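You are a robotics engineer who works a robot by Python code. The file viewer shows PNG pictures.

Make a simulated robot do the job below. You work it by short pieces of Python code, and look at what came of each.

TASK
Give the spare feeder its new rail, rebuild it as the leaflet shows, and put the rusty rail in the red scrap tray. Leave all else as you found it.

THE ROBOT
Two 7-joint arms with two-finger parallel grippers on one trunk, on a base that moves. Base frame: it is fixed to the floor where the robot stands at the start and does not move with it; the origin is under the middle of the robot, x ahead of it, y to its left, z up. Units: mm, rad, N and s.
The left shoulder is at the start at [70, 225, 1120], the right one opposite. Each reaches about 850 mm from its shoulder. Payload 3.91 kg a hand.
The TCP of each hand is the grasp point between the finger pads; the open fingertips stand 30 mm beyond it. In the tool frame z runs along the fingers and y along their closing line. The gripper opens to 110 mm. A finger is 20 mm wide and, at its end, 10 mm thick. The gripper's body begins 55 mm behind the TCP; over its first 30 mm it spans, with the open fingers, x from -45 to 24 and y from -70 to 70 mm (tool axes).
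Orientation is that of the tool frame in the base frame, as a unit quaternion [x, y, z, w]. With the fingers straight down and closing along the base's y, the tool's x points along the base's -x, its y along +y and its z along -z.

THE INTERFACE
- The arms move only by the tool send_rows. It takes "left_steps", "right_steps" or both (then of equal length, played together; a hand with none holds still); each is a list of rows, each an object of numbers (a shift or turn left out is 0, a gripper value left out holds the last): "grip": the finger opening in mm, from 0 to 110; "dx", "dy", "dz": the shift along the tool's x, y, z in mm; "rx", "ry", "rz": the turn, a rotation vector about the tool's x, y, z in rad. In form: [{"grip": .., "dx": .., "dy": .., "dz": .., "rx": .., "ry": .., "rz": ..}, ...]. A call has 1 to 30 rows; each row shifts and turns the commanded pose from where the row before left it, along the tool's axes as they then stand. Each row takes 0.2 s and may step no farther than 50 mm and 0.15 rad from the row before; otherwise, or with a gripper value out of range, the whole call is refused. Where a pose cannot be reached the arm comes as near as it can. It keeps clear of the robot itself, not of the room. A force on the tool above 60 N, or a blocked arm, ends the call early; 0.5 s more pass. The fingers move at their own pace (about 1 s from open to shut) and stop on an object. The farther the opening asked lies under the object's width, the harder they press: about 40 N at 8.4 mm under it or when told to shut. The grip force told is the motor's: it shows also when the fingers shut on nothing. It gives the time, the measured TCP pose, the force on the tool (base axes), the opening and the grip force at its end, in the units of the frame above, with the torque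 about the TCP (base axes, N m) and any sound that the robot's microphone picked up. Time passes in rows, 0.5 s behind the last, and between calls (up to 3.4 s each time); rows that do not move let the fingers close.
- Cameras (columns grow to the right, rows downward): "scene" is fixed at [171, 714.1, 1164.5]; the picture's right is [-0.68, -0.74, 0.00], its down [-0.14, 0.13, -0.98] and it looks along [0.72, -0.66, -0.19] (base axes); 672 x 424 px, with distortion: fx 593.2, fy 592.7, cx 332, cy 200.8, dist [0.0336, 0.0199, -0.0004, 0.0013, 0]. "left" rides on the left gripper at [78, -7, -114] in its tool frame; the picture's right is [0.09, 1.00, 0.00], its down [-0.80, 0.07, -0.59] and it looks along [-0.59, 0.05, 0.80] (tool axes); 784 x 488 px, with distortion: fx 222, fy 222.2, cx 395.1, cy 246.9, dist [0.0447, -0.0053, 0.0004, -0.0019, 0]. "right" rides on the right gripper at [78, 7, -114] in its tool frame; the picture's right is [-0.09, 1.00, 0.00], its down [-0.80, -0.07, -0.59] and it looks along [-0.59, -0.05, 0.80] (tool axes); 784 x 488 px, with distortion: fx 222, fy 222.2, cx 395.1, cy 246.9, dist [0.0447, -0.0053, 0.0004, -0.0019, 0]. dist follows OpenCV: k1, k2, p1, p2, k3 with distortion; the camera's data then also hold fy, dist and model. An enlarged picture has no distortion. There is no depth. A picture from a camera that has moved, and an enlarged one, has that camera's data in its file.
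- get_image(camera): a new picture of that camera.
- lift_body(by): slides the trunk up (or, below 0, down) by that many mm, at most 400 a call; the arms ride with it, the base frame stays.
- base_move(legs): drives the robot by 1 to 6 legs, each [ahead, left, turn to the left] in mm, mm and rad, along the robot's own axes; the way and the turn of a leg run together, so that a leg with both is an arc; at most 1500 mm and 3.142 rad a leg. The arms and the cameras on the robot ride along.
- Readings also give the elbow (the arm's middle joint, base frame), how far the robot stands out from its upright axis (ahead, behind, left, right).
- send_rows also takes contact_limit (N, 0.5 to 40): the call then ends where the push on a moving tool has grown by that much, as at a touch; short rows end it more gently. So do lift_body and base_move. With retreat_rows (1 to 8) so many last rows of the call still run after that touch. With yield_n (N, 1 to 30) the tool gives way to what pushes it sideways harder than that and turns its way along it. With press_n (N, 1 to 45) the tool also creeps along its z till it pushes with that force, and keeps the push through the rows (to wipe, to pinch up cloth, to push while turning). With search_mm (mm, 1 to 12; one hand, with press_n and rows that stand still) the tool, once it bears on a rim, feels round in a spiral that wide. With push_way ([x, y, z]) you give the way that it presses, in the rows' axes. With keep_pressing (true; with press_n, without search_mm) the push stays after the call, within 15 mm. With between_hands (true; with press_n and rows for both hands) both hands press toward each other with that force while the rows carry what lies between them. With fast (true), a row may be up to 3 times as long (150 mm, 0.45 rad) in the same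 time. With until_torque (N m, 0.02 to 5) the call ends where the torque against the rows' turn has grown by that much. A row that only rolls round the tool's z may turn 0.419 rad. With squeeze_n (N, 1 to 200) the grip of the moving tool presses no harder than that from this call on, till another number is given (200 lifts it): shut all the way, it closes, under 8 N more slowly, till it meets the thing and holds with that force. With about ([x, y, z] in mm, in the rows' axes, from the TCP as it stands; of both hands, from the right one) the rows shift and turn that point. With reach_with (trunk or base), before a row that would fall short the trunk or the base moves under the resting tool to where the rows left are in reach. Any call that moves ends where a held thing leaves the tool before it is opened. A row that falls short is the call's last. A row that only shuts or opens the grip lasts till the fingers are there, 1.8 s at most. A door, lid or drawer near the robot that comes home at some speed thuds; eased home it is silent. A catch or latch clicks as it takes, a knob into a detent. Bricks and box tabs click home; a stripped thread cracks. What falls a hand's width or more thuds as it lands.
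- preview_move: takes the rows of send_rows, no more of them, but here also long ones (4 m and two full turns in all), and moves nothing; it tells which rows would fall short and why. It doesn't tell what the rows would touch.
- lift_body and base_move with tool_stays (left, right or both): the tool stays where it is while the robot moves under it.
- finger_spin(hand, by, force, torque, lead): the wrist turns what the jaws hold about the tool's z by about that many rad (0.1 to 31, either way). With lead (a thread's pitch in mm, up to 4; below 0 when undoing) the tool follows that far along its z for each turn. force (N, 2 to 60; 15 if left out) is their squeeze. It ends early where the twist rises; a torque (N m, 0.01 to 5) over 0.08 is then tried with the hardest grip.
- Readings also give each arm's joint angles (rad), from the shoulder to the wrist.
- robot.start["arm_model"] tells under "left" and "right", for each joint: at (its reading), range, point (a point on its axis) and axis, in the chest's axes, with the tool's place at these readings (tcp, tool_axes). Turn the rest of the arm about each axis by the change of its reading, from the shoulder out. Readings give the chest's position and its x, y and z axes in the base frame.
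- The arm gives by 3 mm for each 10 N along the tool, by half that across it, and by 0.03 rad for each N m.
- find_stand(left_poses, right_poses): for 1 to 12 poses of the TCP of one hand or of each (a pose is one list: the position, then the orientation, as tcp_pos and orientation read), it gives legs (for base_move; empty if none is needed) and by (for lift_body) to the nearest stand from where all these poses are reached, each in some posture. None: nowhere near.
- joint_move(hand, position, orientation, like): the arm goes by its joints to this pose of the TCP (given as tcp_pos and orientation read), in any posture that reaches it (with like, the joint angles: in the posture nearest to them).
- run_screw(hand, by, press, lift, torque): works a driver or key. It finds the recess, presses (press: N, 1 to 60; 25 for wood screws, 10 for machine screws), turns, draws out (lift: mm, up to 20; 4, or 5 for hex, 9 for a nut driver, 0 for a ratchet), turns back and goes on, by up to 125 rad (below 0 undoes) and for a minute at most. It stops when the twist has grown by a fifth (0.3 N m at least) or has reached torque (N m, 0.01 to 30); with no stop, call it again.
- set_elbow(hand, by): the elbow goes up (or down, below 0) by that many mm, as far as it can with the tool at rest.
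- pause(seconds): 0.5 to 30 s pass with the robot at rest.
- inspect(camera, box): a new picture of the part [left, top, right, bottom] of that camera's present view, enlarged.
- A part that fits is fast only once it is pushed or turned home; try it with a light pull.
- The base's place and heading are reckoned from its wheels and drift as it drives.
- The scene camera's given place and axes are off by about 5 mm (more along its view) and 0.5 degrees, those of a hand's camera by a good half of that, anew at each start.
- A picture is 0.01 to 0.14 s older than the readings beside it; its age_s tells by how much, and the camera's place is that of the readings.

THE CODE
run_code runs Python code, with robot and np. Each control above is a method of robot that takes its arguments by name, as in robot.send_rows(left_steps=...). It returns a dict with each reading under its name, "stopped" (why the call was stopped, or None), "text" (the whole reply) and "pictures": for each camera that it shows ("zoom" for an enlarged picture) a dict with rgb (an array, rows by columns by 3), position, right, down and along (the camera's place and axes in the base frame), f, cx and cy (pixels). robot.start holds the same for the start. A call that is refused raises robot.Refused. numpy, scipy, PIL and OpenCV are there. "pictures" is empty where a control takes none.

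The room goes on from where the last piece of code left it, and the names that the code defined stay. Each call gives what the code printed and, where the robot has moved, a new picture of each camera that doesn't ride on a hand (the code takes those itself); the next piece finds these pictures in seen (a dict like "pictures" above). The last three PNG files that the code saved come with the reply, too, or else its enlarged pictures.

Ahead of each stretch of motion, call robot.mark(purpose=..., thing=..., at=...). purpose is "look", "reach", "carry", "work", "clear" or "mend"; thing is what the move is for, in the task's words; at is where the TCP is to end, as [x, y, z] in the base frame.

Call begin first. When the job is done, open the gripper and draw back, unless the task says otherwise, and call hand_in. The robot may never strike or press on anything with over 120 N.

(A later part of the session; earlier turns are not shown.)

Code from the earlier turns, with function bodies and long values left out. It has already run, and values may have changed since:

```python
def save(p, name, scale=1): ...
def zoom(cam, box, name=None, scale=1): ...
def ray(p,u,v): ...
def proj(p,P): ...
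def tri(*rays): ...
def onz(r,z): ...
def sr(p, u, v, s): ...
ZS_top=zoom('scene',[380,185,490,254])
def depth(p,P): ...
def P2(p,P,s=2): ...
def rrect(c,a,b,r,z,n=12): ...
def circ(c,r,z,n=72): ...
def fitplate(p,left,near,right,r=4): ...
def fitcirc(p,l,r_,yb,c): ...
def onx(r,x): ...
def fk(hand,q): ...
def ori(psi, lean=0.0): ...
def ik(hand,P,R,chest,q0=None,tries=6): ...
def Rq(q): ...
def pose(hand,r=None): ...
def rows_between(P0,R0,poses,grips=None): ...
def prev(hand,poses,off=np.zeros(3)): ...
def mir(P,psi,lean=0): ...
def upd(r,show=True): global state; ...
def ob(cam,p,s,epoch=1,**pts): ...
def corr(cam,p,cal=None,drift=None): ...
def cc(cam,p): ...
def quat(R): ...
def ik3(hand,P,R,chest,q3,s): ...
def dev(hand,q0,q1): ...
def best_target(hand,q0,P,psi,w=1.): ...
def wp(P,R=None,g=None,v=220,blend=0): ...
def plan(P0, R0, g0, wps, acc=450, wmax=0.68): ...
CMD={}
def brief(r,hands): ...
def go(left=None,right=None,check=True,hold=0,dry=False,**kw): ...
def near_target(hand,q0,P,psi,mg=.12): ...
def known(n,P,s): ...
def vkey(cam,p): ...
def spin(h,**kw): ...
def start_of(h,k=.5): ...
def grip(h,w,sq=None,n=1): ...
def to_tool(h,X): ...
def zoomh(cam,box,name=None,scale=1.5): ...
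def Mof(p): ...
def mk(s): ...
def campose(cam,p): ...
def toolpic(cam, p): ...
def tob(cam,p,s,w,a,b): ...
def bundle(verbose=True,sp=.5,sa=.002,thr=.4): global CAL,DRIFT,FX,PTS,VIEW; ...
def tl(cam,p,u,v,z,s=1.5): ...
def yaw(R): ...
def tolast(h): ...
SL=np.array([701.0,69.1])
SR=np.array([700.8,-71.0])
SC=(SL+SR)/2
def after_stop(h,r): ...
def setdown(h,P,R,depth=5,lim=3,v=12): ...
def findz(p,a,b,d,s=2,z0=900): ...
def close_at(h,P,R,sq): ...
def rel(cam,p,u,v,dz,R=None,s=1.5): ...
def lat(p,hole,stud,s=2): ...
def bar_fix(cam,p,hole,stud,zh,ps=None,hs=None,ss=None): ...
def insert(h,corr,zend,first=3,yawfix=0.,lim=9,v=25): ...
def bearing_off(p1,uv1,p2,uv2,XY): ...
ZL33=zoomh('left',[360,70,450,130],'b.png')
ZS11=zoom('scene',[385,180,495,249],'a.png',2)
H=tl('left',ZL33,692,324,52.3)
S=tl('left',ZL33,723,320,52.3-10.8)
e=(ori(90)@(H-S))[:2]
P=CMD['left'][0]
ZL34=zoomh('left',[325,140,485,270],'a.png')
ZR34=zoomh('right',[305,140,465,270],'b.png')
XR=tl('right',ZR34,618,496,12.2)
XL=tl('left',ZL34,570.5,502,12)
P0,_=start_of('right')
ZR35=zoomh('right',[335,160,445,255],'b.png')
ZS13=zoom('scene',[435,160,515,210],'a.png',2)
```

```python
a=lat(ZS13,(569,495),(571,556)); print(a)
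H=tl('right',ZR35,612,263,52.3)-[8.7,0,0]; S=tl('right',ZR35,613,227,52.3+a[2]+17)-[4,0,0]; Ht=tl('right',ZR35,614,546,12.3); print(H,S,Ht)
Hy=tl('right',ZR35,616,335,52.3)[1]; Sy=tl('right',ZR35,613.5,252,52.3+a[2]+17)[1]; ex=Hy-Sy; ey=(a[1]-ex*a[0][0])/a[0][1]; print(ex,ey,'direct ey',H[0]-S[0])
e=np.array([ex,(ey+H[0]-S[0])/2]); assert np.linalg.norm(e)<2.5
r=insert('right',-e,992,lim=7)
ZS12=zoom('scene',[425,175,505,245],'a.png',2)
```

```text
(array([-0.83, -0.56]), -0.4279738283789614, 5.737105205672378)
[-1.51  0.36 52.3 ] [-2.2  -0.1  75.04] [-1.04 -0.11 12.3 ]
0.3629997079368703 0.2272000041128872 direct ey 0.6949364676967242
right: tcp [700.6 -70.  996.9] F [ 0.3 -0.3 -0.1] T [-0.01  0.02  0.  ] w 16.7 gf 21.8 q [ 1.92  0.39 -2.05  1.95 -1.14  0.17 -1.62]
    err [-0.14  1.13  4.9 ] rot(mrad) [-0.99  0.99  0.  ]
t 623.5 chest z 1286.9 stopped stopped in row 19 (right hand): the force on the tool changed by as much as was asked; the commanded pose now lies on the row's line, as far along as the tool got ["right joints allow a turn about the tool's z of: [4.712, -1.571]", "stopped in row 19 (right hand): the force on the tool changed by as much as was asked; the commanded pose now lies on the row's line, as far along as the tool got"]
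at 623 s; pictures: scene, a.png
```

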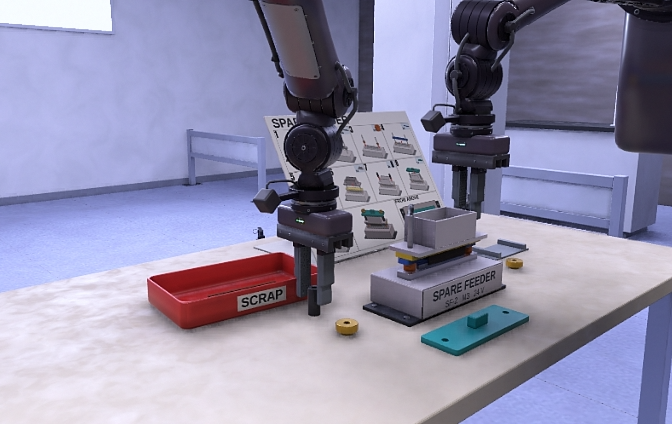

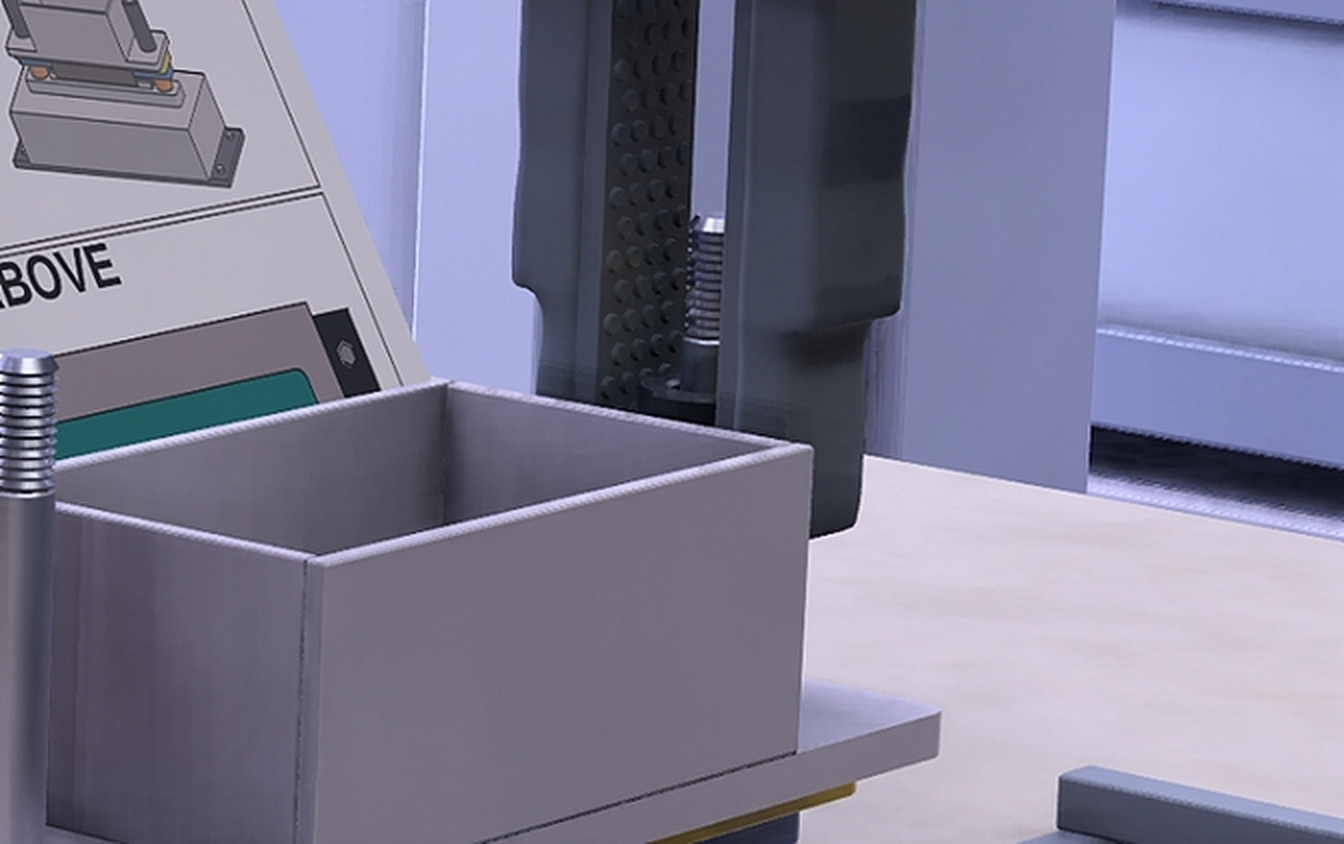

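```python
robot.mark(purpose='clear',thing='right sleeve of the spare feeder',at=[705.6,-229.4,960])
grip('right',34)
robot.mark(purpose='reach',thing='left sleeve of the spare feeder',at=[779,184,902.5])
grip('left',0,25)
robot.mark(purpose='carry',thing='left sleeve of the spare feeder',at=[*SL,996.5])
P=CMD['right'][0]; P0,_=start_of('left')
r=go(right=[wp([P[0],P[1],1058],ori(90),v=180,blend=18),wp([705.6,-229.4,1045],ori(90),g=42,blend=45),wp([705.6,-229.4,960],ori(90))],
     left=[wp([P0[0],P0[1],1076],ori(90),v=170,blend=55),wp([SL[0],SL[1]-.7,1079],ori(90),v=170,blend=10),wp([SL[0],SL[1]-.7,1064.5],ori(90),v=50)])
ZL35=zoomh('left',[345,160,455,255],'b.png')
ZS13=zoom('scene',[375,170,455,220],'a.png',2)
```

```text
right: tcp [700.  -69.4 997.3] F [-0.8 -0.4 -0.2] T [-0.02  0.01  0.01] w 34.0 gf 0.0 q [ 1.92  0.39 -2.05  1.95 -1.14  0.17 -1.62]
    err [-0.74  1.73  0.4 ] rot(mrad) [-2.4  2.4  0. ]
t 624.2 chest z 1286.9 stopped None ['left_mean force: [-0.02, 0.14, 0.22]', 'right_mean force: [0.13, -0.1, 0.47]', "right joints allow a turn about the tool's z of: [4.712, -1.571]"]
left: tcp [779.6 183.7 902.9] F [ 1.3 -0.6  2.4] T [-0.01 -0.05  0.01] w 17.1 gf 22.5 q [ 1.74  0.57 -2.22  1.65 -1.    0.1   1.05]
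    err [ 0.9  0.7 -0.1] rot(mrad) [-1.41  1.41 -5.66]
t 625.5 chest z 1286.9 stopped None ['left_mean force: [-0.08, -0.06, 0.4]', 'right_mean force: [-0.08, 0.31, -0.08]', "left joints allow a turn about the tool's z of: [4.189, -2.094]"]
left: tcp [ 700.    68.6 1063.3] F [-0.2  0.5  0.3] T [ 0.01 -0.02 -0.02] w 17.1 gf 22.8 q [ 2.06  0.43 -1.97  2.   -1.22  0.32  1.53]
    err [-1.   0.2 -1.2] rot(mrad) [ 2.83  0.   -5.66]
right: tcp [ 708.9 -228.5  956.7] F [ 0.4 -0.4  1. ] T [-0.03  0.03  0.  ] w 42.2 gf 0.1 q [ 1.9   0.87 -2.2   2.01 -1.14  0.03 -2.06]
    err [ 3.3  0.9 -3.3] rot(mrad) [ 4.24 -1.41  1.41]
t 628.3 chest z 1286.2 stopped None ["left joints allow a turn about the tool's z of: [4.712, -1.396]", "right joints allow a turn about the tool's z of: [5.061, -1.047]"]
at 628 s; pictures: scene, b.png, a.png
```

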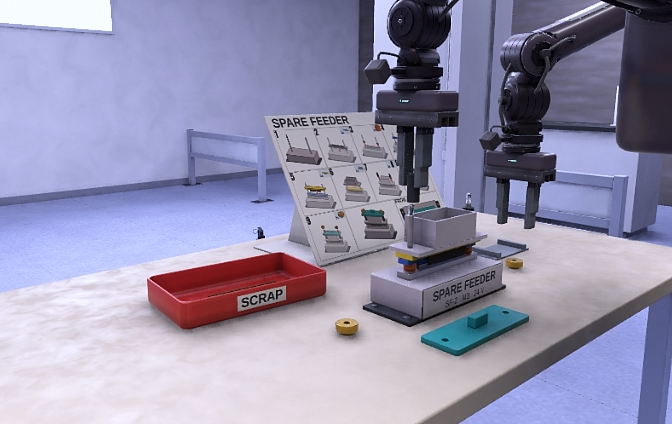

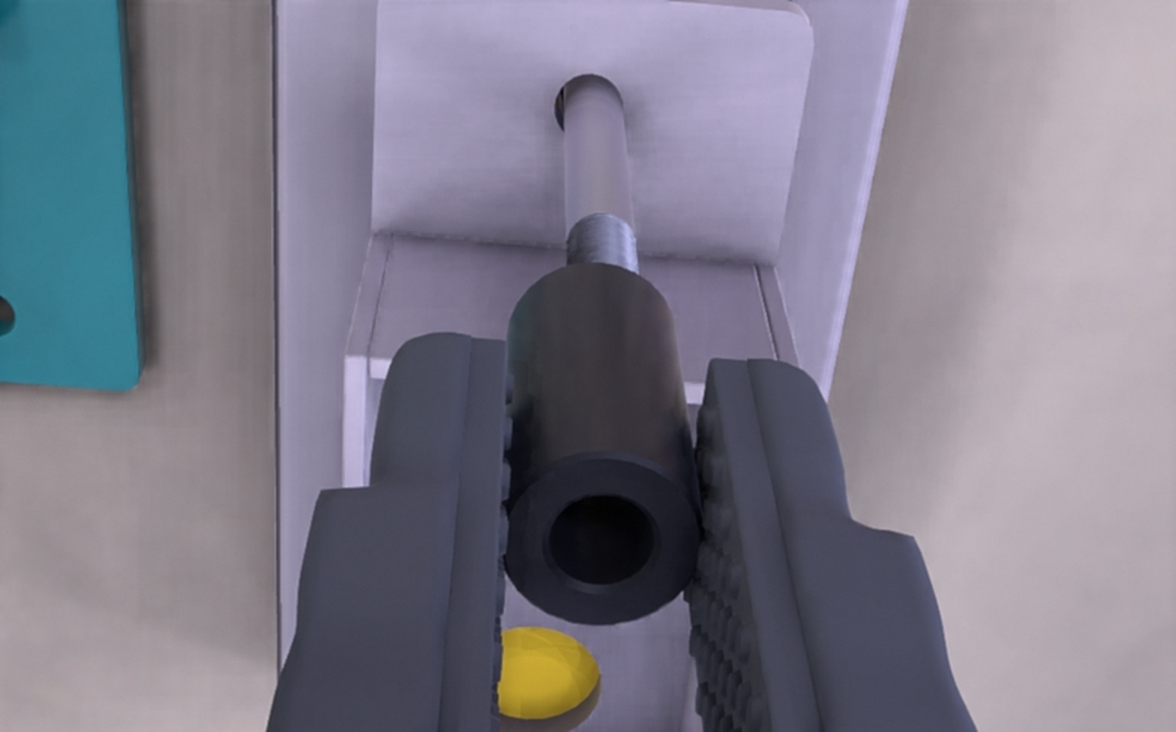

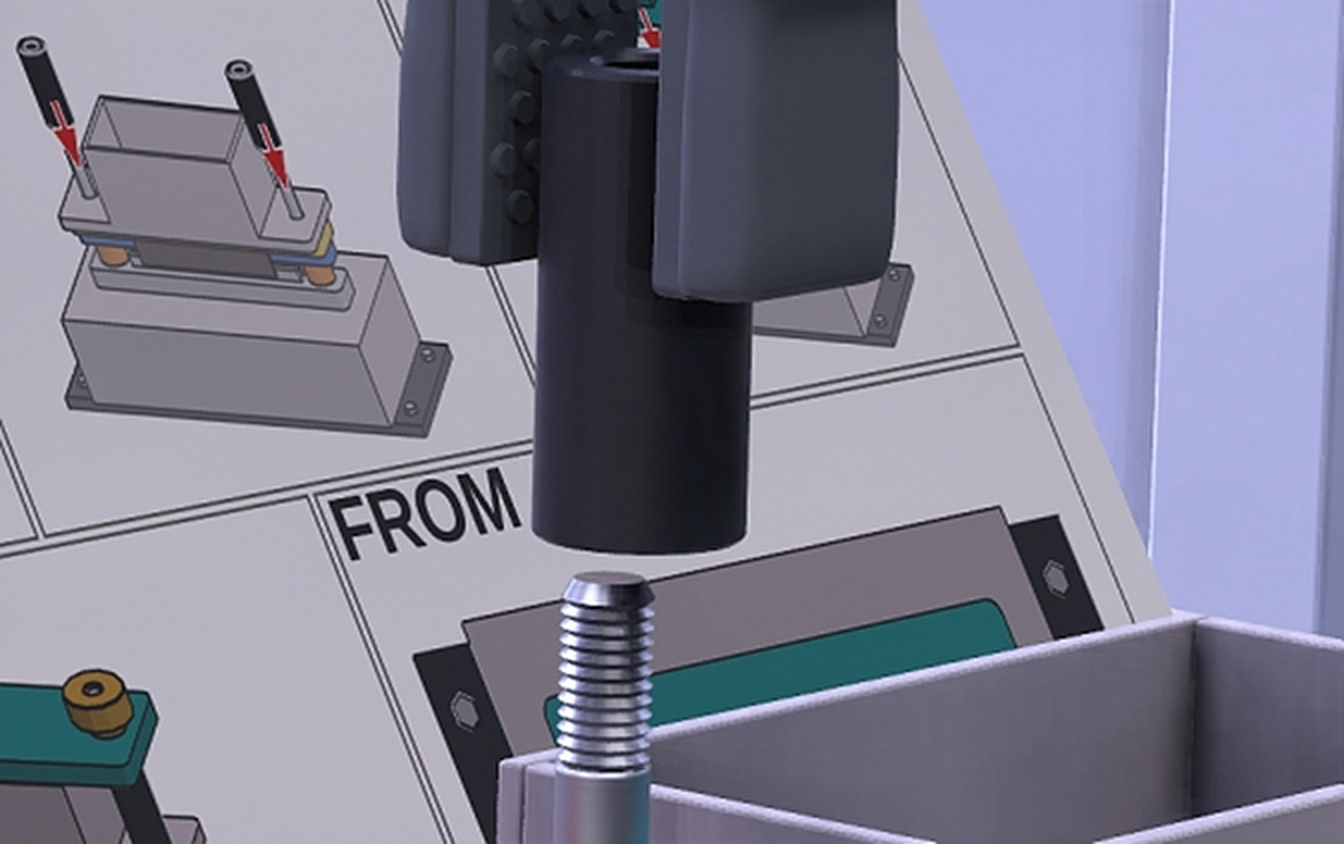

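```python
a=lat(ZS13,(640,533),(609,578)); print(a)
H=tl('left',ZL35,596,263,52.2)-[8.7,0,0]; S=tl('left',ZL35,602,214,52.2+a[2]+17)-[4,0,0]; Ht=tl('left',ZL35,602,538,12.2); print(H,S,Ht)
Hy=tl('left',ZL35,591,335,52.2)[1]; Sy=tl('left',ZL35,601.5,240,52.2+a[2]+17)[1]; ex=Hy-Sy; ey=(a[1]-ex*a[0][0])/a[0][1]; print(ex,ey,'direct ey',H[0]-S[0])
e=np.array([ex,(ey+H[0]-S[0])/2])
```

```text
(array([-0.77, -0.63]), 2.4800288857615658, 3.919479865963922)
[-0.46 -0.61 52.2 ] [ 1.31  0.8  73.12] [ 0.24 -0.04 12.2 ]
-1.3644464645738736 -2.2490766037977283 direct ey -1.766196863839948
at 628 s; pictures: none, as the robot has not moved
```

```python
r=insert('left',-e,992,first=1,lim=7)
ZS12=zoom('scene',[370,185,480,254],'a.png',2)
```

```text
left: tcp [700.8  69.8 997. ] F [-1.6  1.   2.4] T [ 0.03  0.05 -0.01] w 17.1 gf 21.9 q [ 1.93  0.4  -2.07  1.96 -1.13  0.18  1.51]
    err [-1.26 -0.67  5.  ] rot(mrad) [ 1.98  0.   -3.96]
t 632.9 chest z 1286.4 stopped stopped in row 20 (left hand): the force on the tool changed by as much as was asked; the commanded pose now lies on the row's line, as far along as the tool got ["left joints allow a turn about the tool's z of: [4.712, -1.571]", "stopped in row 20 (left hand): the force on the tool changed by as much as was asked; the commanded pose now lies on the row's line, as far along as the tool got"]
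at 633 s; pictures: scene, a.png
```

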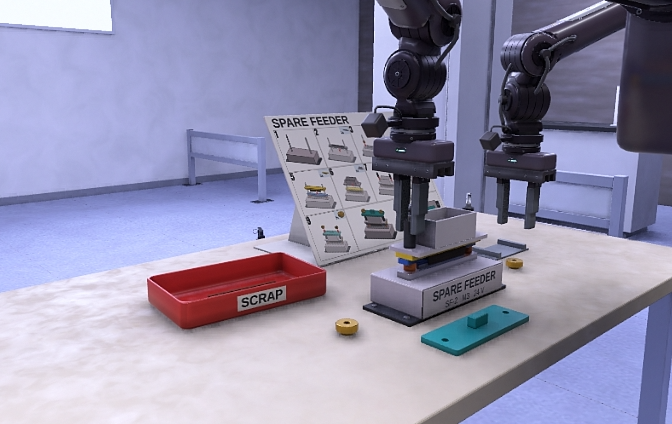

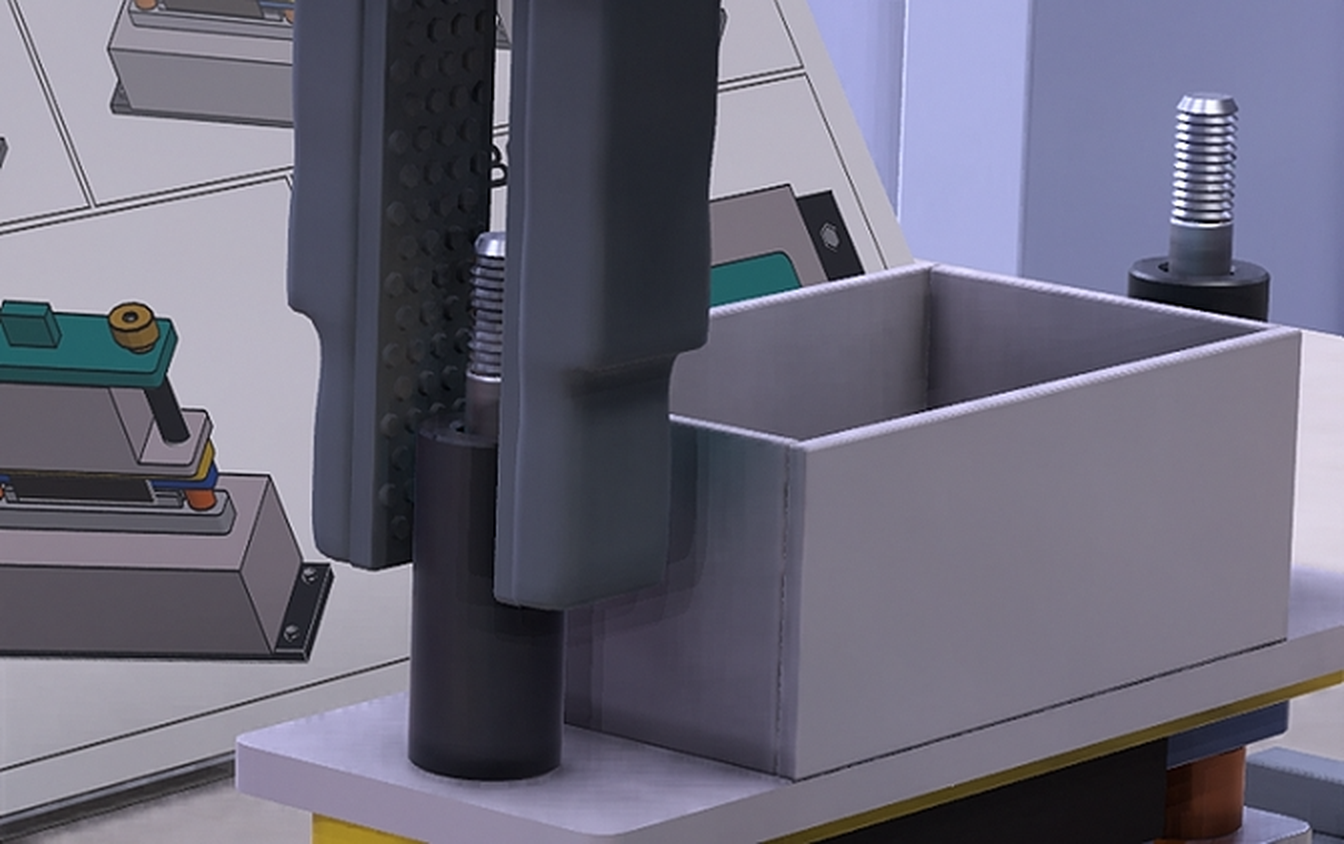

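```python
robot.mark(purpose='clear',thing='left sleeve of the spare feeder',at=[701,70,1055])
grip('left',32)
robot.mark(purpose='reach',thing='lid of the spare feeder',at=[590,59.5,891])
P=CMD['left'][0]
r=go(left=[wp([P[0],P[1],1062],ori(90),v=150,blend=14),wp([620,63,1058],ori(90),blend=30),wp([590,59.5,940],ori(90),blend=20),wp([590,59.5,891],ori(90),v=110)])
ZL36=zoomh('left',[295,70,515,280],'b.png')
```

```text
left: tcp [701.1  70.1 997.2] F [-0.7  0.2 -0.3] T [0.01 0.05 0.02] w 32.0 gf 0.0 q [ 1.93  0.4  -2.07  1.96 -1.13  0.18  1.51]
    err [-0.96 -0.37  0.2 ] rot(mrad) [ 3.39 -1.42 -3.96]
t 633.7 chest z 1287.6 stopped None ['left_mean force: [-0.48, 0.21, 1.12]', 'right_mean force: [-0.12, 0.12, -0.13]', "left joints allow a turn about the tool's z of: [4.712, -1.571]"]
left: tcp [591.4  60.1 888.6] F [ 0.2  1.  -0.7] T [-0.01 -0.02 -0.03] w 32.0 gf 0.0 q [ 1.69  0.29 -2.19  2.12 -1.01 -0.19  1.74]
    err [ 1.4  0.6 -2.4] rot(mrad) [ 4.24 -1.41 -5.66]
t 636.4 chest z 1285.1 stopped None ["left joints allow a turn about the tool's z of: [4.887, -1.396]"]
at 636 s; pictures: scene, b.png
```

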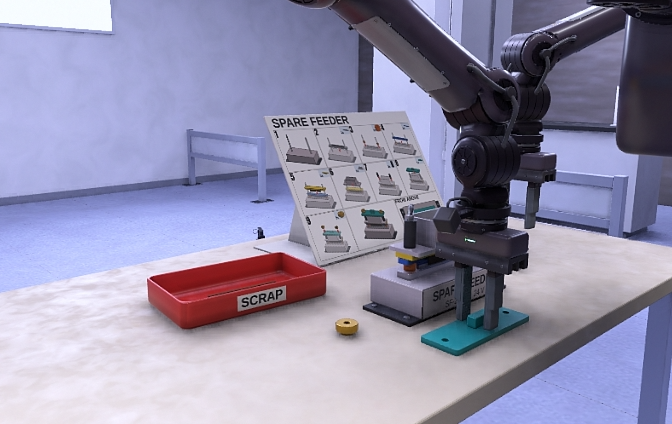

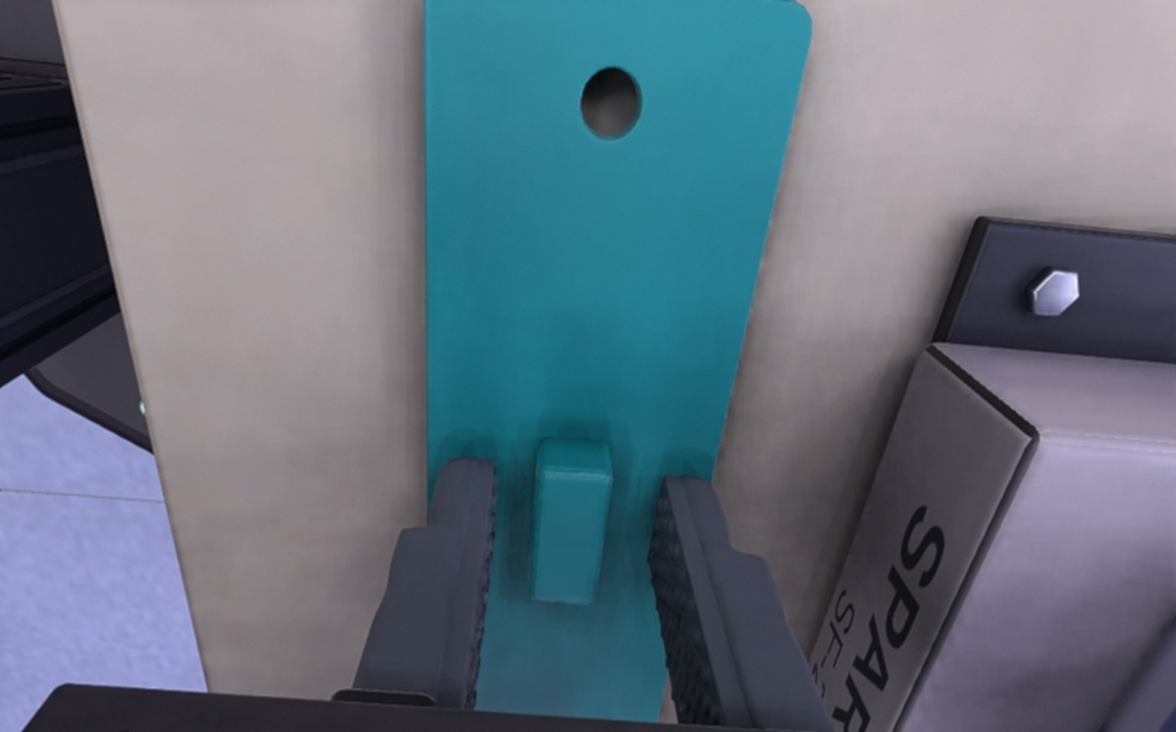

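```python
X=tl('left',ZL36,611.5,103,31.5); K=np.mean([tl('left',ZL36,u,v,16.5) for u,v in ((537,468),(613,473),(592,604),(531,600))],0); print(X,K)
P0,_=start_of('left'); close_at('left',P0+[K[1],0,0.5],ori(90),35)
robot.mark(purpose='carry',thing='lid of the spare feeder',at=[*SC,1025])
P0,_=start_of('left')
r=go(left=[wp([P0[0],P0[1],940],ori(90),blend=20),wp([622,45,1067],ori(90),blend=30),wp([*SC,1067],ori(90),blend=10),wp([*SC,1053],ori(90),v=50)])
ZL37=zoomh('left',[330,60,490,160],'b.png')
ZS11=zoom('scene',[385,170,495,239],'a.png',2)
```

```text
[70.39 -1.79 31.5 ] [ 0.67 -1.71 16.5 ]
left: tcp [588.2  59.7 890.6] F [-0.5 -0.4 -0.2] T [ 0.02 -0.01  0.01] w 13.2 gf 33.3 q [ 1.69  0.29 -2.18  2.13 -1.01 -0.2   1.75]
    err [-0.51  0.02 -0.18] rot(mrad) [4.24 1.41 0.  ]
t 638.6 chest z 1285.0 stopped None ["left joints allow a turn about the tool's z of: [4.887, -1.396]"]
left: tcp [ 702.    -1.1 1054.1] F [-0.2  0.4 -1.2] T [ 0.01 -0.02  0.01] w 13.2 gf 33.4 q [ 2.01  0.22 -1.93  1.85 -1.2   0.34  1.62]
    err [ 1.1  -0.15  1.1 ] rot(mrad) [0. 0. 0.]
t 641.7 chest z 1287.4 stopped None ["left joints allow a turn about the tool's z of: [5.061, -1.396]"]
at 642 s; pictures: scene, b.png, a.png
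```

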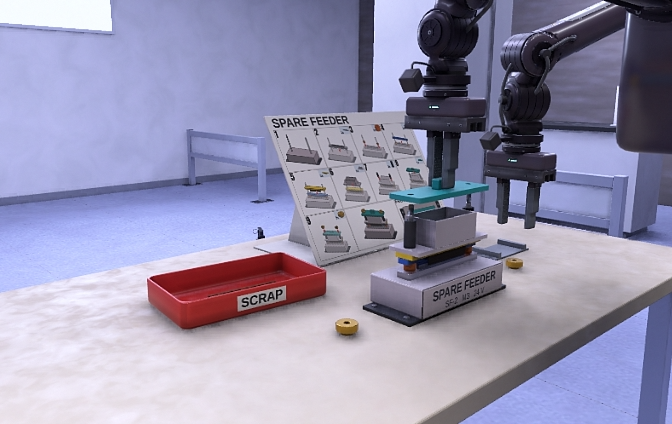

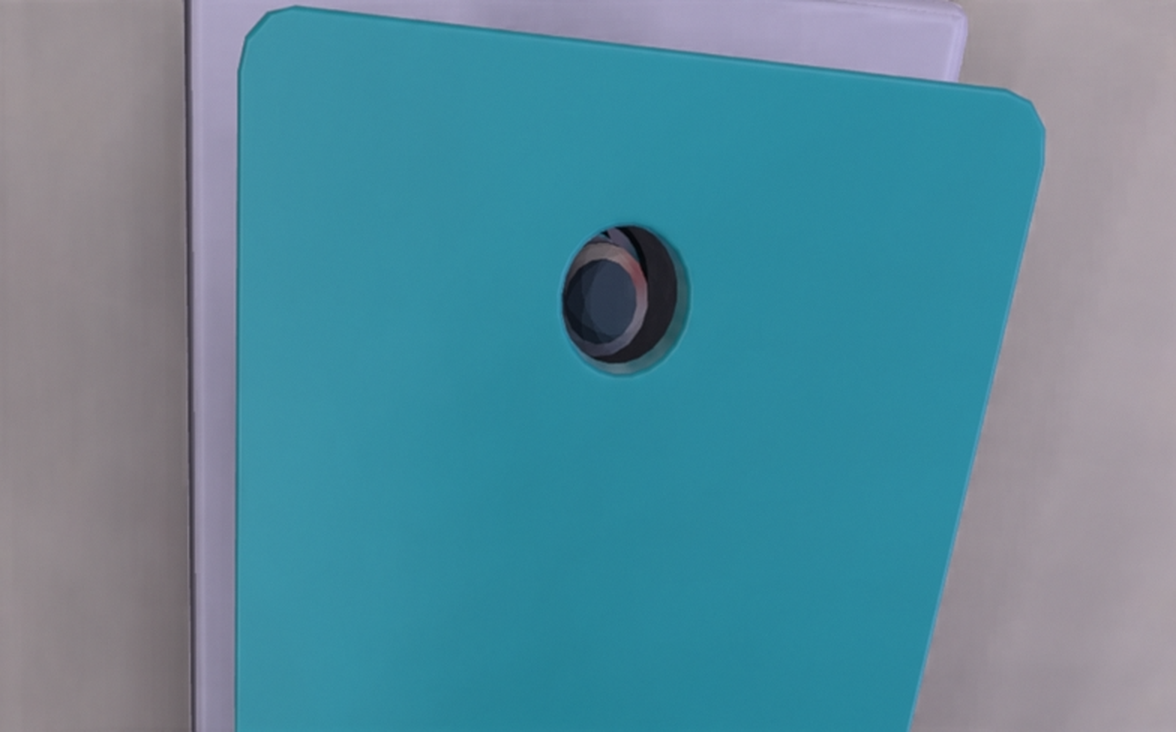

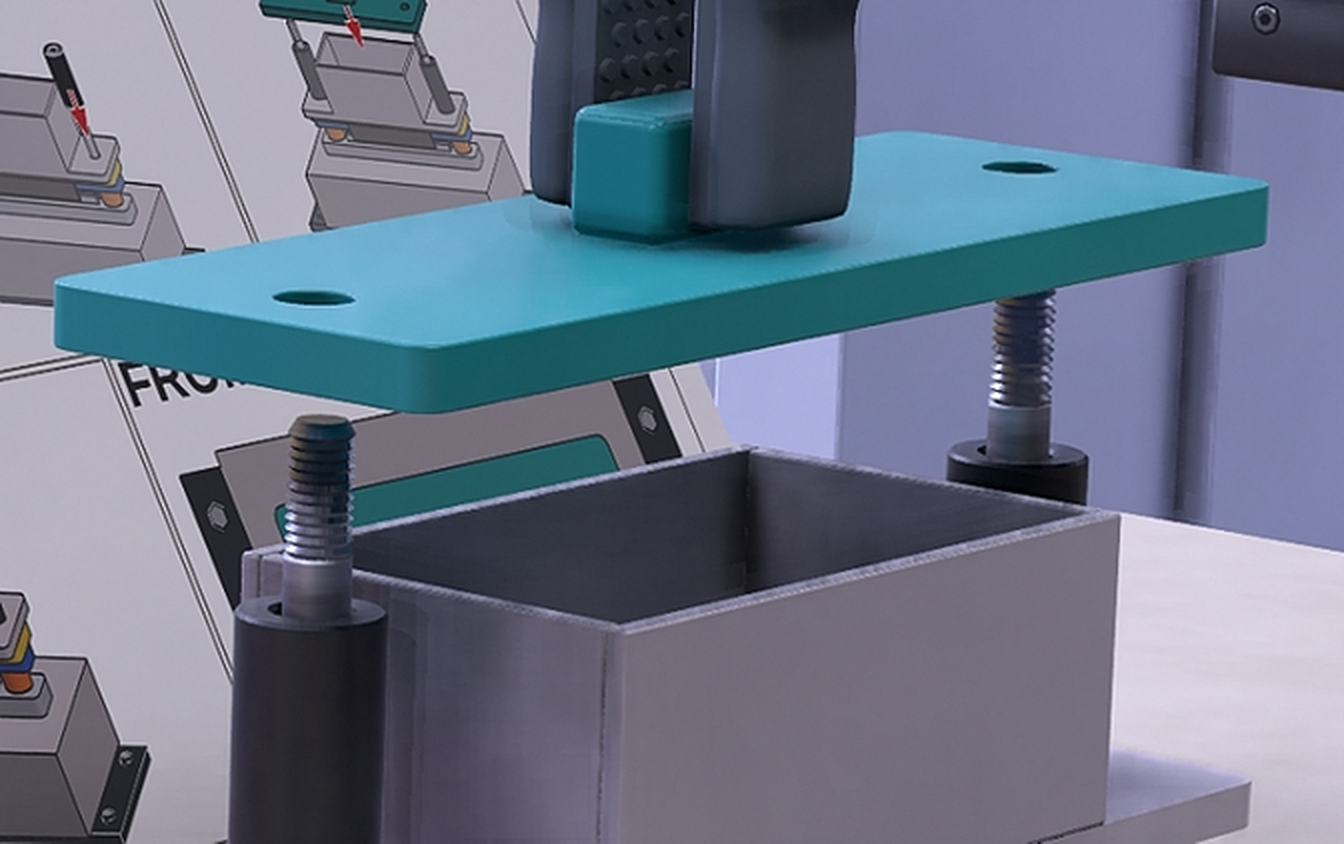

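```python
e,eR=bar_fix('left',ZL37,(625.5,299.5),(601,301),32,ZS11,((313.5,298),(1019,168)),((321,421),(1026,281)))
assert np.linalg.norm(e)<3 and abs(e[0]-eR[0])<1.4
r=insert('left',-(e+eR)/2*.85,1020,lim=8,yawfix=(e[0]-eR[0])/140)
ZS12=zoom('scene',[380,175,490,244],'a.png',2)
```

```text
scene L (array([-0.77, -0.64]), -1.2284733714852611, 14.419480654988774) R (array([-0.83, -0.56]), -1.5050444459950874, 14.644119734284345)
hole [70.14  0.15 32.  ] stud [69.06 -0.7  46.42] hole-stud (base) [0.85 1.08] along n -1.3436954477772836
right hole error [1.08 1.08]
left: tcp [ 700.4   -2.2 1024.7] F [0.1 1.  6.5] T [ 0.07  0.04 -0.09] w 13.2 gf 33.6 q [ 1.95  0.2  -1.97  1.84 -1.17  0.27  1.62]
    err [-0.01 -0.28  4.7 ] rot(mrad) [ 1.41 -1.42  1.68]
t 644.2 chest z 1287.5 stopped None ["left joints allow a turn about the tool's z of: [4.887, -1.396]"]
at 644 s; pictures: scene, a.png
```

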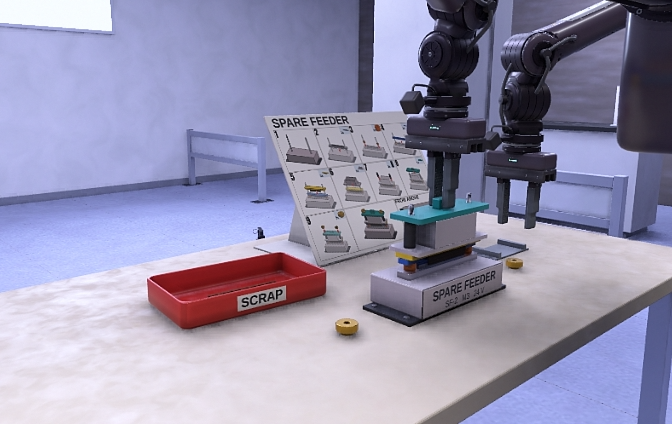

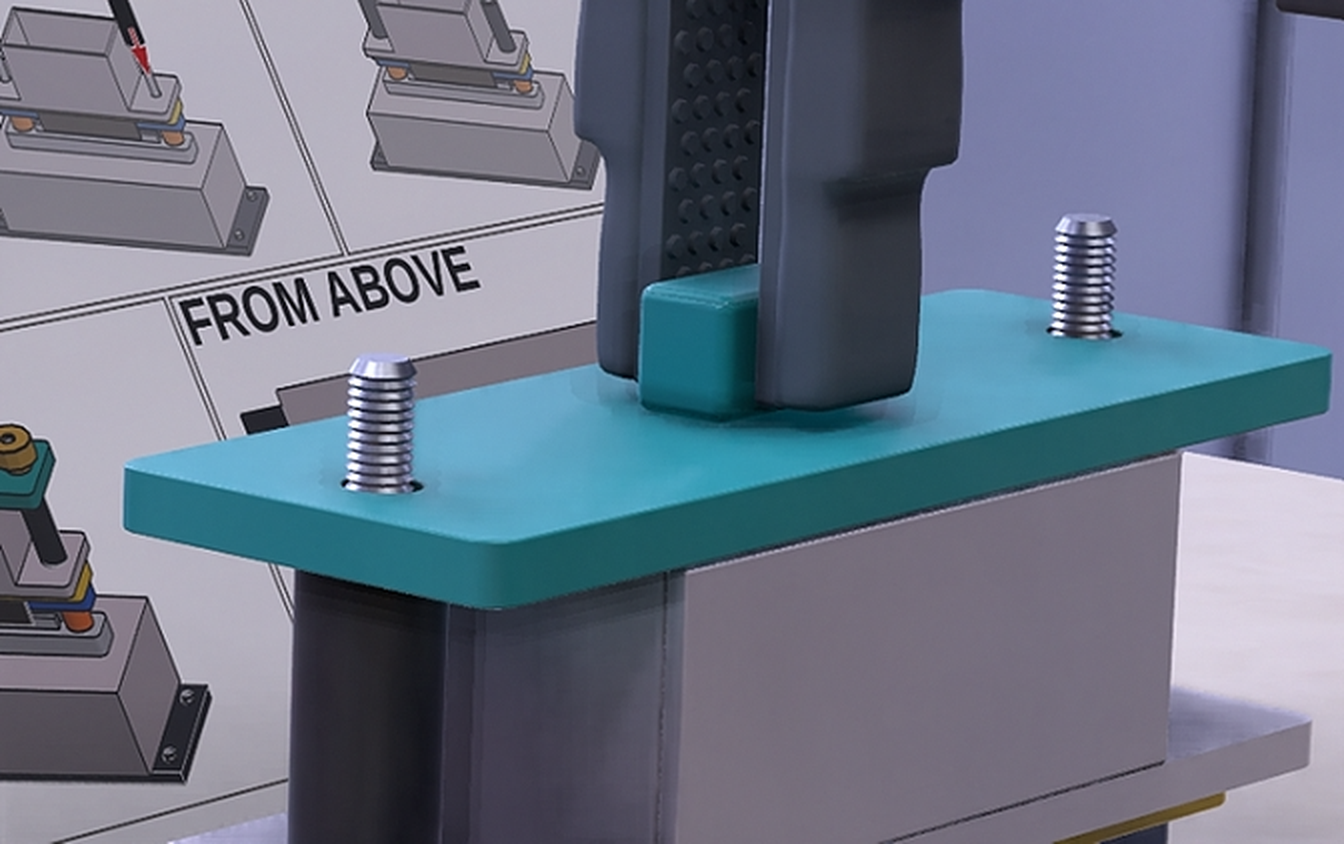

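```python
robot.mark(purpose='clear',thing='lid of the spare feeder',at=[701,0,1060])
r=upd(robot.send_rows(left_steps=[dict(dz=-3.0),dict(grip=32.)]),False); CMD['left']=(CMD['left'][0]+[0,0,3.5],CMD['left'][1]); brief(r,['left'])
robot.mark(purpose='reach',thing='thumb nuts of the spare feeder',at=[699.5,195,884.5])
P=CMD['left'][0]
r=go(left=[wp([P[0],P[1],1060],ori(90),v=150,blend=16),wp([699.5,195,1050],ori(90),g=42,blend=45),wp([699.5,195,884.5],ori(90),v=150)],
     right=[wp([705.6,-229.4,884],ori(90),v=50)])
ZL38=zoomh('left',[325,150,485,270],'a.png')
ZR38=zoomh('right',[305,150,465,270],'b.png')
```

```text
left: tcp [ 699.3   -1.4 1023.4] F [ 0.5 -0.2 -0.4] T [-0.01 -0.02  0.  ] w 32.3 gf 0.1 q [ 1.95  0.2  -1.97  1.84 -1.17  0.27  1.62]
    err [-1.11  0.52 -0.1 ] rot(mrad) [2.83 2.83 1.68]
t 645.2 chest z 1287.5 stopped None ["left joints allow a turn about the tool's z of: [4.887, -1.396]"]
left: tcp [699.3 195.5 885.8] F [-0.5  0.7 -0.1] T [-0.01 -0.02  0.03] w 42.2 gf 0.1 q [ 1.67  0.76 -2.16  1.92 -1.04 -0.11  1.11]
    err [-0.2  0.5  1.3] rot(mrad) [-2.83 -2.83  0.  ]
right: tcp [ 705.1 -229.   887.4] F [-0.2  0.8  0.1] T [ 0.01  0.01 -0.01] w 42.2 gf 0.0 q [ 1.66  0.85 -2.15  1.9  -1.06 -0.11 -2.14]
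    err [-0.5  0.4  3.4] rot(mrad) [ 2.83 -0.    1.41]
t 648.8 chest z 1284.7 stopped None ["left joints allow a turn about the tool's z of: [4.189, -1.92]", "right joints allow a turn about the tool's z of: [5.236, -0.873]"]
at 649 s; pictures: scene, a.png, b.png
```

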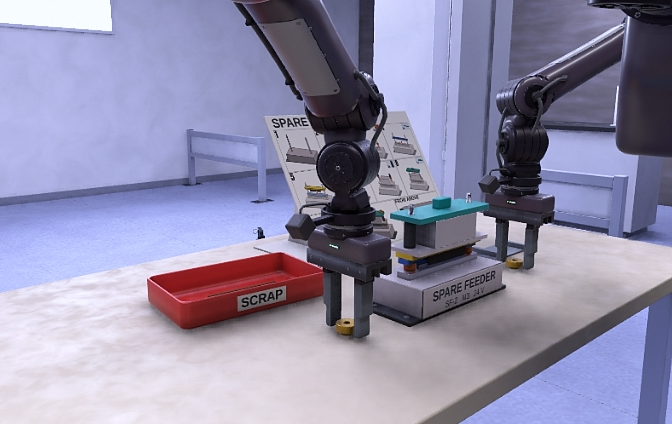

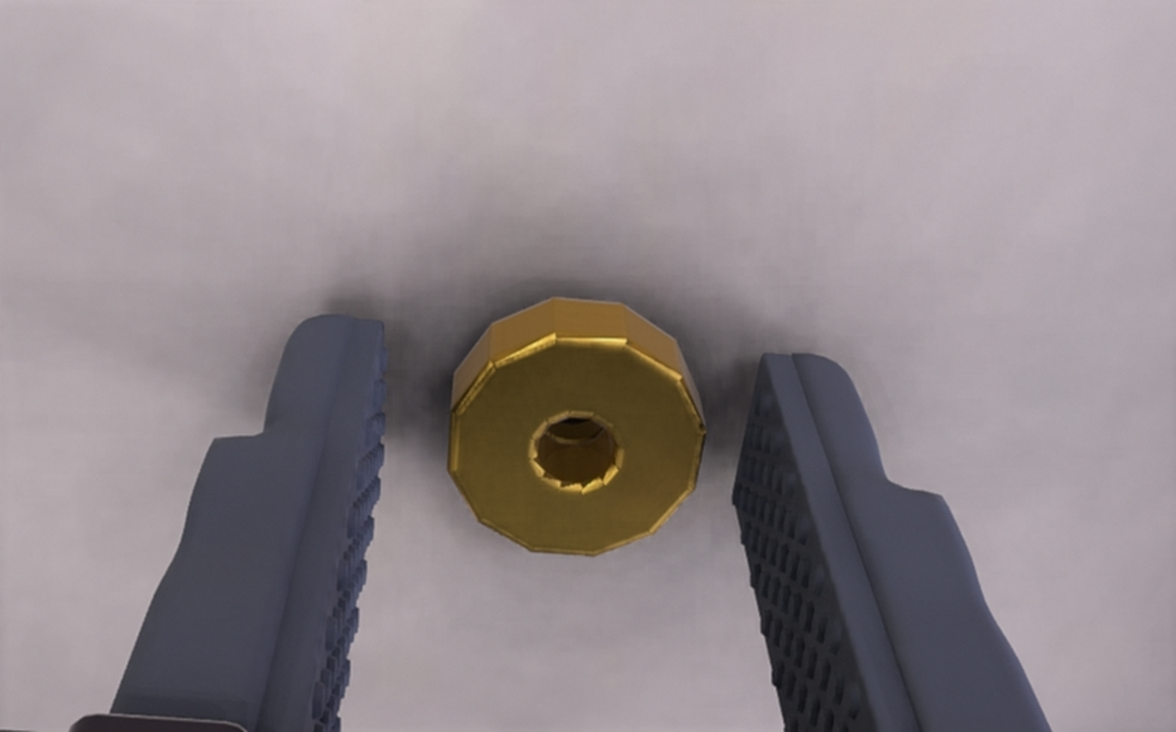

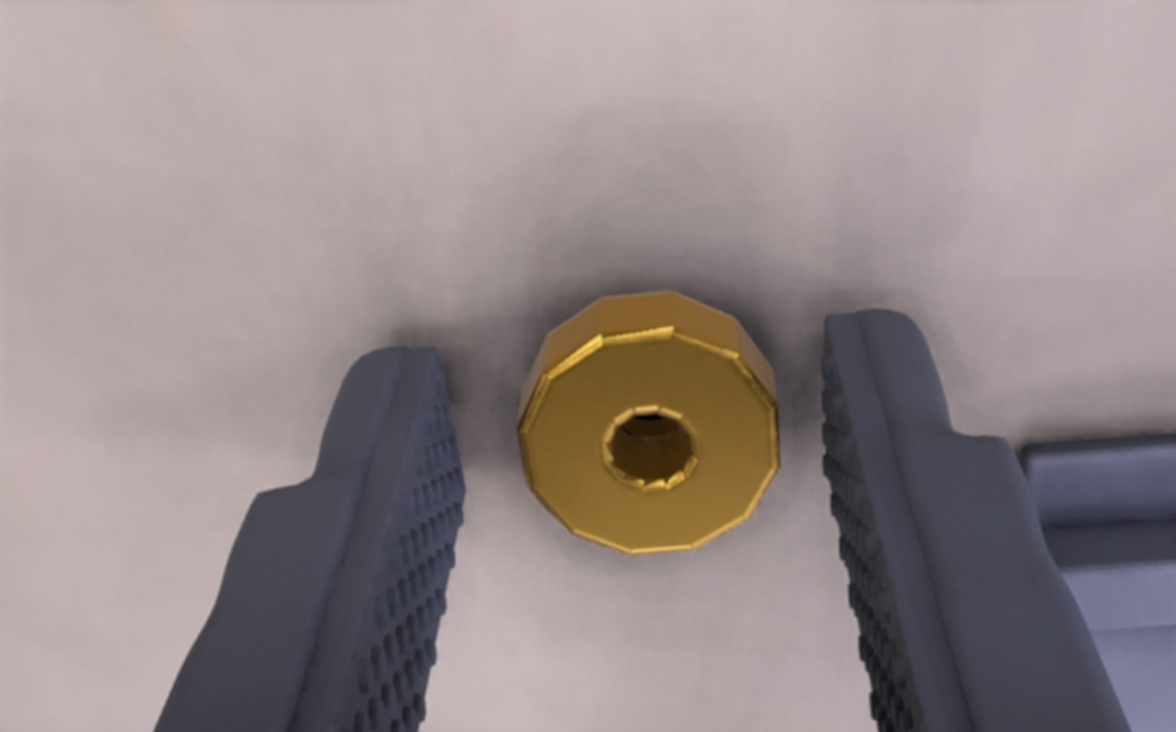

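```python
XL=tl('left',ZL38,577,451.5,19.5); XR=tl('right',ZR38,650,447.5,20.5); print(XL,XR)
P0,_=start_of('left'); close_at('left',P0+[XL[1],XL[0],-0.8],ori(90),30)
robot.mark(purpose='carry',thing='left thumb nut of the spare feeder',at=[*SL,1031.5])
P0,_=start_of('left')
r=go(left=[wp([P0[0],P0[1],1058],ori(90),blend=55),wp([*SL,1060],ori(90),v=150,blend=10),wp([*SL,1048],ori(90),v=50)])
ZL39=zoomh('left',[345,150,455,250],'b.png')
ZS13=zoom('scene',[380,180,450,224],'a.png',2)
```

```text
[ 0.43  1.04 19.5 ] [-0.39  1.29 20.5 ]
left: tcp [700.4 194.2 884. ] F [ 0.9 -0.1 -0.1] T [-0.03  0.    0.02] w 29.3 gf 27.2 q [ 1.66  0.76 -2.16  1.91 -1.04 -0.11  1.1 ]
    err [-0.08 -1.38 -0.09] rot(mrad) [-4.24  4.24 -2.83]
t 650.3 chest z 1284.7 stopped None ["left joints allow a turn about the tool's z of: [4.189, -1.92]"]
left: tcp [ 699.4   69.4 1046. ] F [ 0.  -0.2 -0.1] T [-0.03  0.02  0.01] w 29.3 gf 27.2 q [ 2.    0.44 -1.97  1.99 -1.22  0.27  1.52]
    err [-1.6  0.3 -2. ] rot(mrad) [-1.41  4.24 -2.83]
t 653.5 chest z 1288.3 stopped None ["left joints allow a turn about the tool's z of: [4.712, -1.571]"]
at 654 s; pictures: scene, b.png, a.png
```

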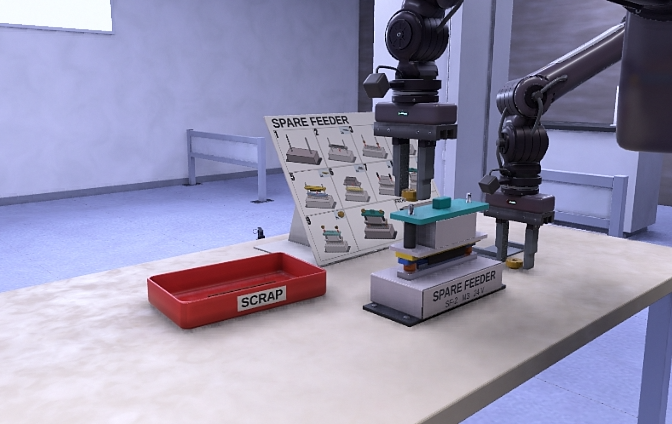

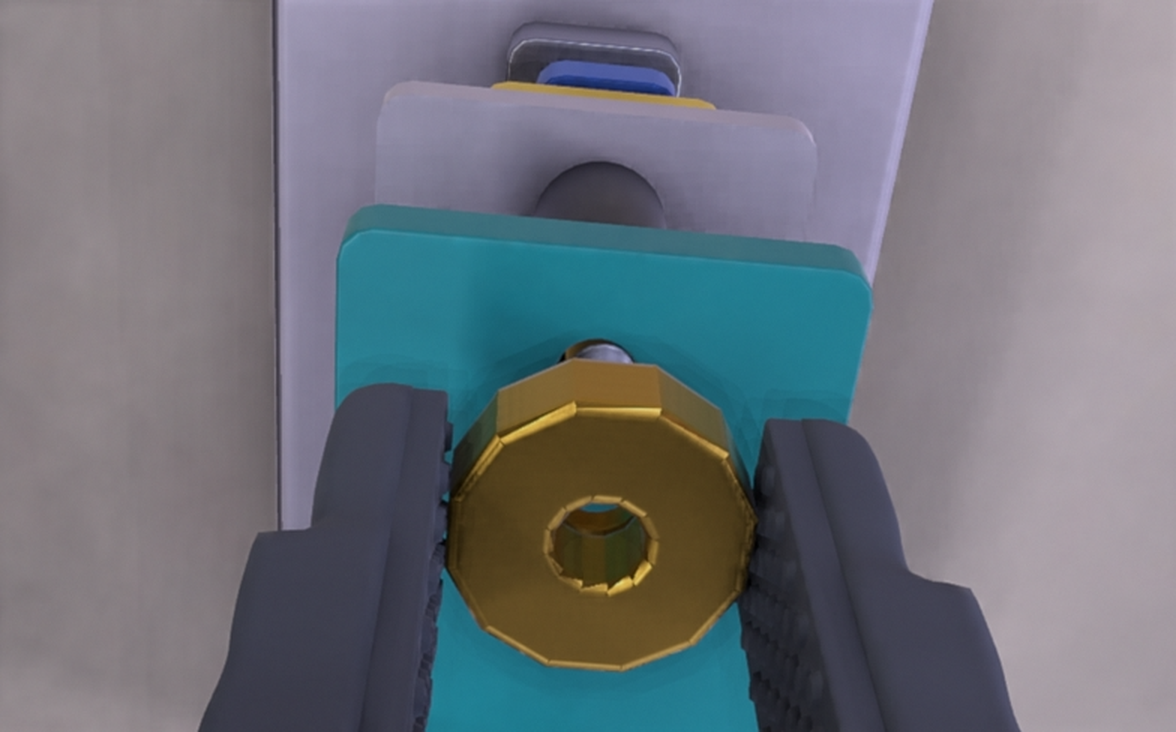

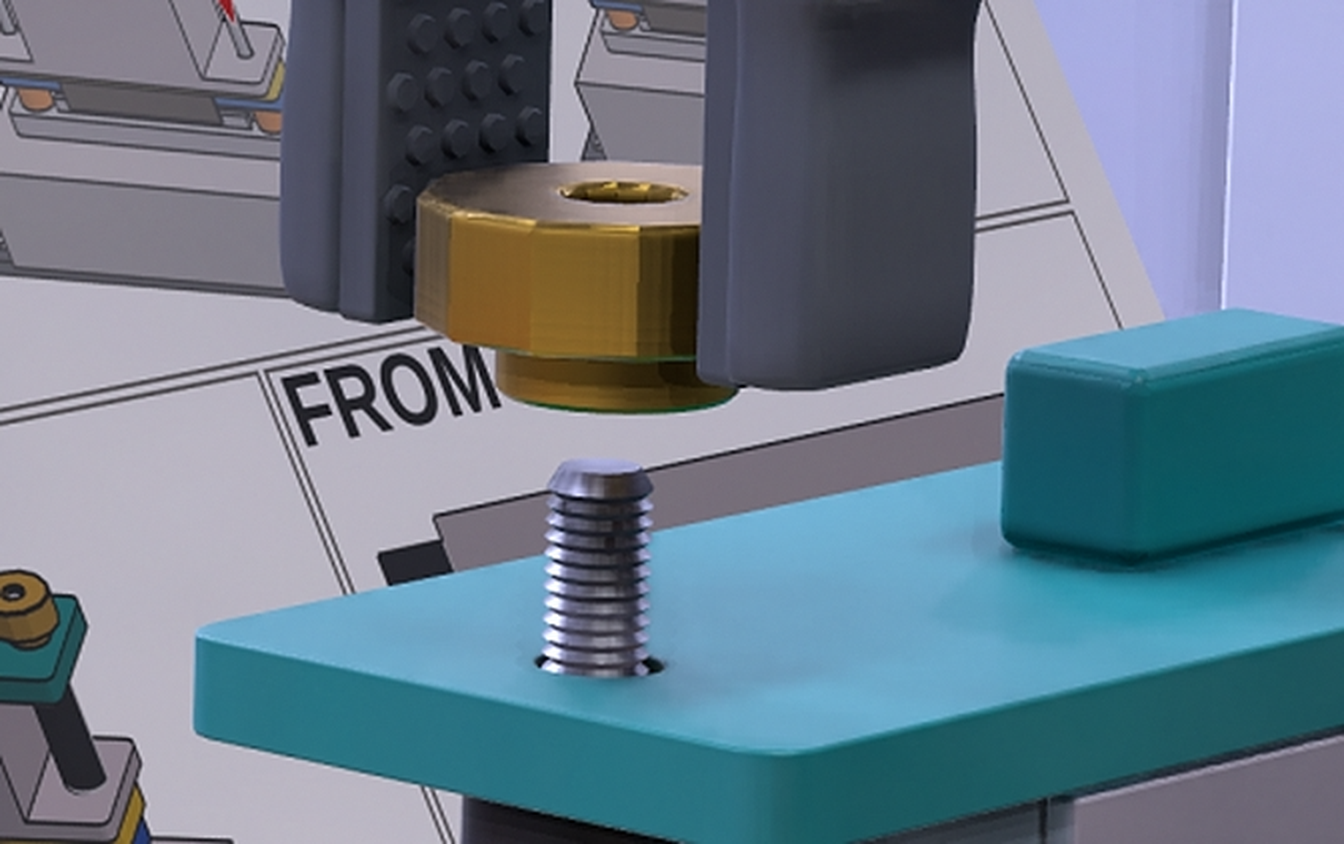

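```python
a=lat(ZS13,(618,388),(601,467)); at=lat(ZS13,(624,192),(601,467)); print(a,at)
zl=18.8+at[2]+14.8
H=tl('left',ZL39,601,545.5,18.8); S=tl('left',ZL39,604,344,zl)-[3.9,0,0]; print(H,S)
ex=H[1]-S[1]; ey=(a[1]-ex*a[0][0])/a[0][1]; print(ex,ey,'direct ey',H[0]-S[0])
```

```text
(array([-0.77, -0.63]), 1.0894411934924362, 5.967913815238717) (array([-0.77, -0.63]), 1.1448246238308033, 20.633379792395317)
[ 0.41  0.07 18.8 ] [ 1.11  0.7  54.23]
-0.6369371616662054 -0.9412396887589304 direct ey -0.6956490530747943
at 654 s; pictures: none, as the robot has not moved
```

```python
r=insert('left',[0.64,0.85],1026.5,first=2,lim=5)
ZS13=zoom('scene',[380,175,490,244],'a.png',2)
```

```text
left: tcp [ 700.7   69.1 1031. ] F [ 1.7 -0.8 -0.6] T [-0.07 -0.04  0.01] w 29.3 gf 27.8 q [ 1.97  0.44 -1.99  1.98 -1.2   0.24  1.51]
    err [-0.46 -0.94  4.5 ] rot(mrad) [-2.41  1.56 -1.98]
t 655.9 chest z 1288.3 stopped stopped in row 9 (left hand): the force on the tool changed by as much as was asked; the commanded pose now lies on the row's line, as far along as the tool got ["left joints allow a turn about the tool's z of: [4.712, -1.571]", "stopped in row 9 (left hand): the force on the tool changed by as much as was asked; the commanded pose now lies on the row's line, as far along as the tool got"]
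at 656 s; pictures: scene, a.png
```

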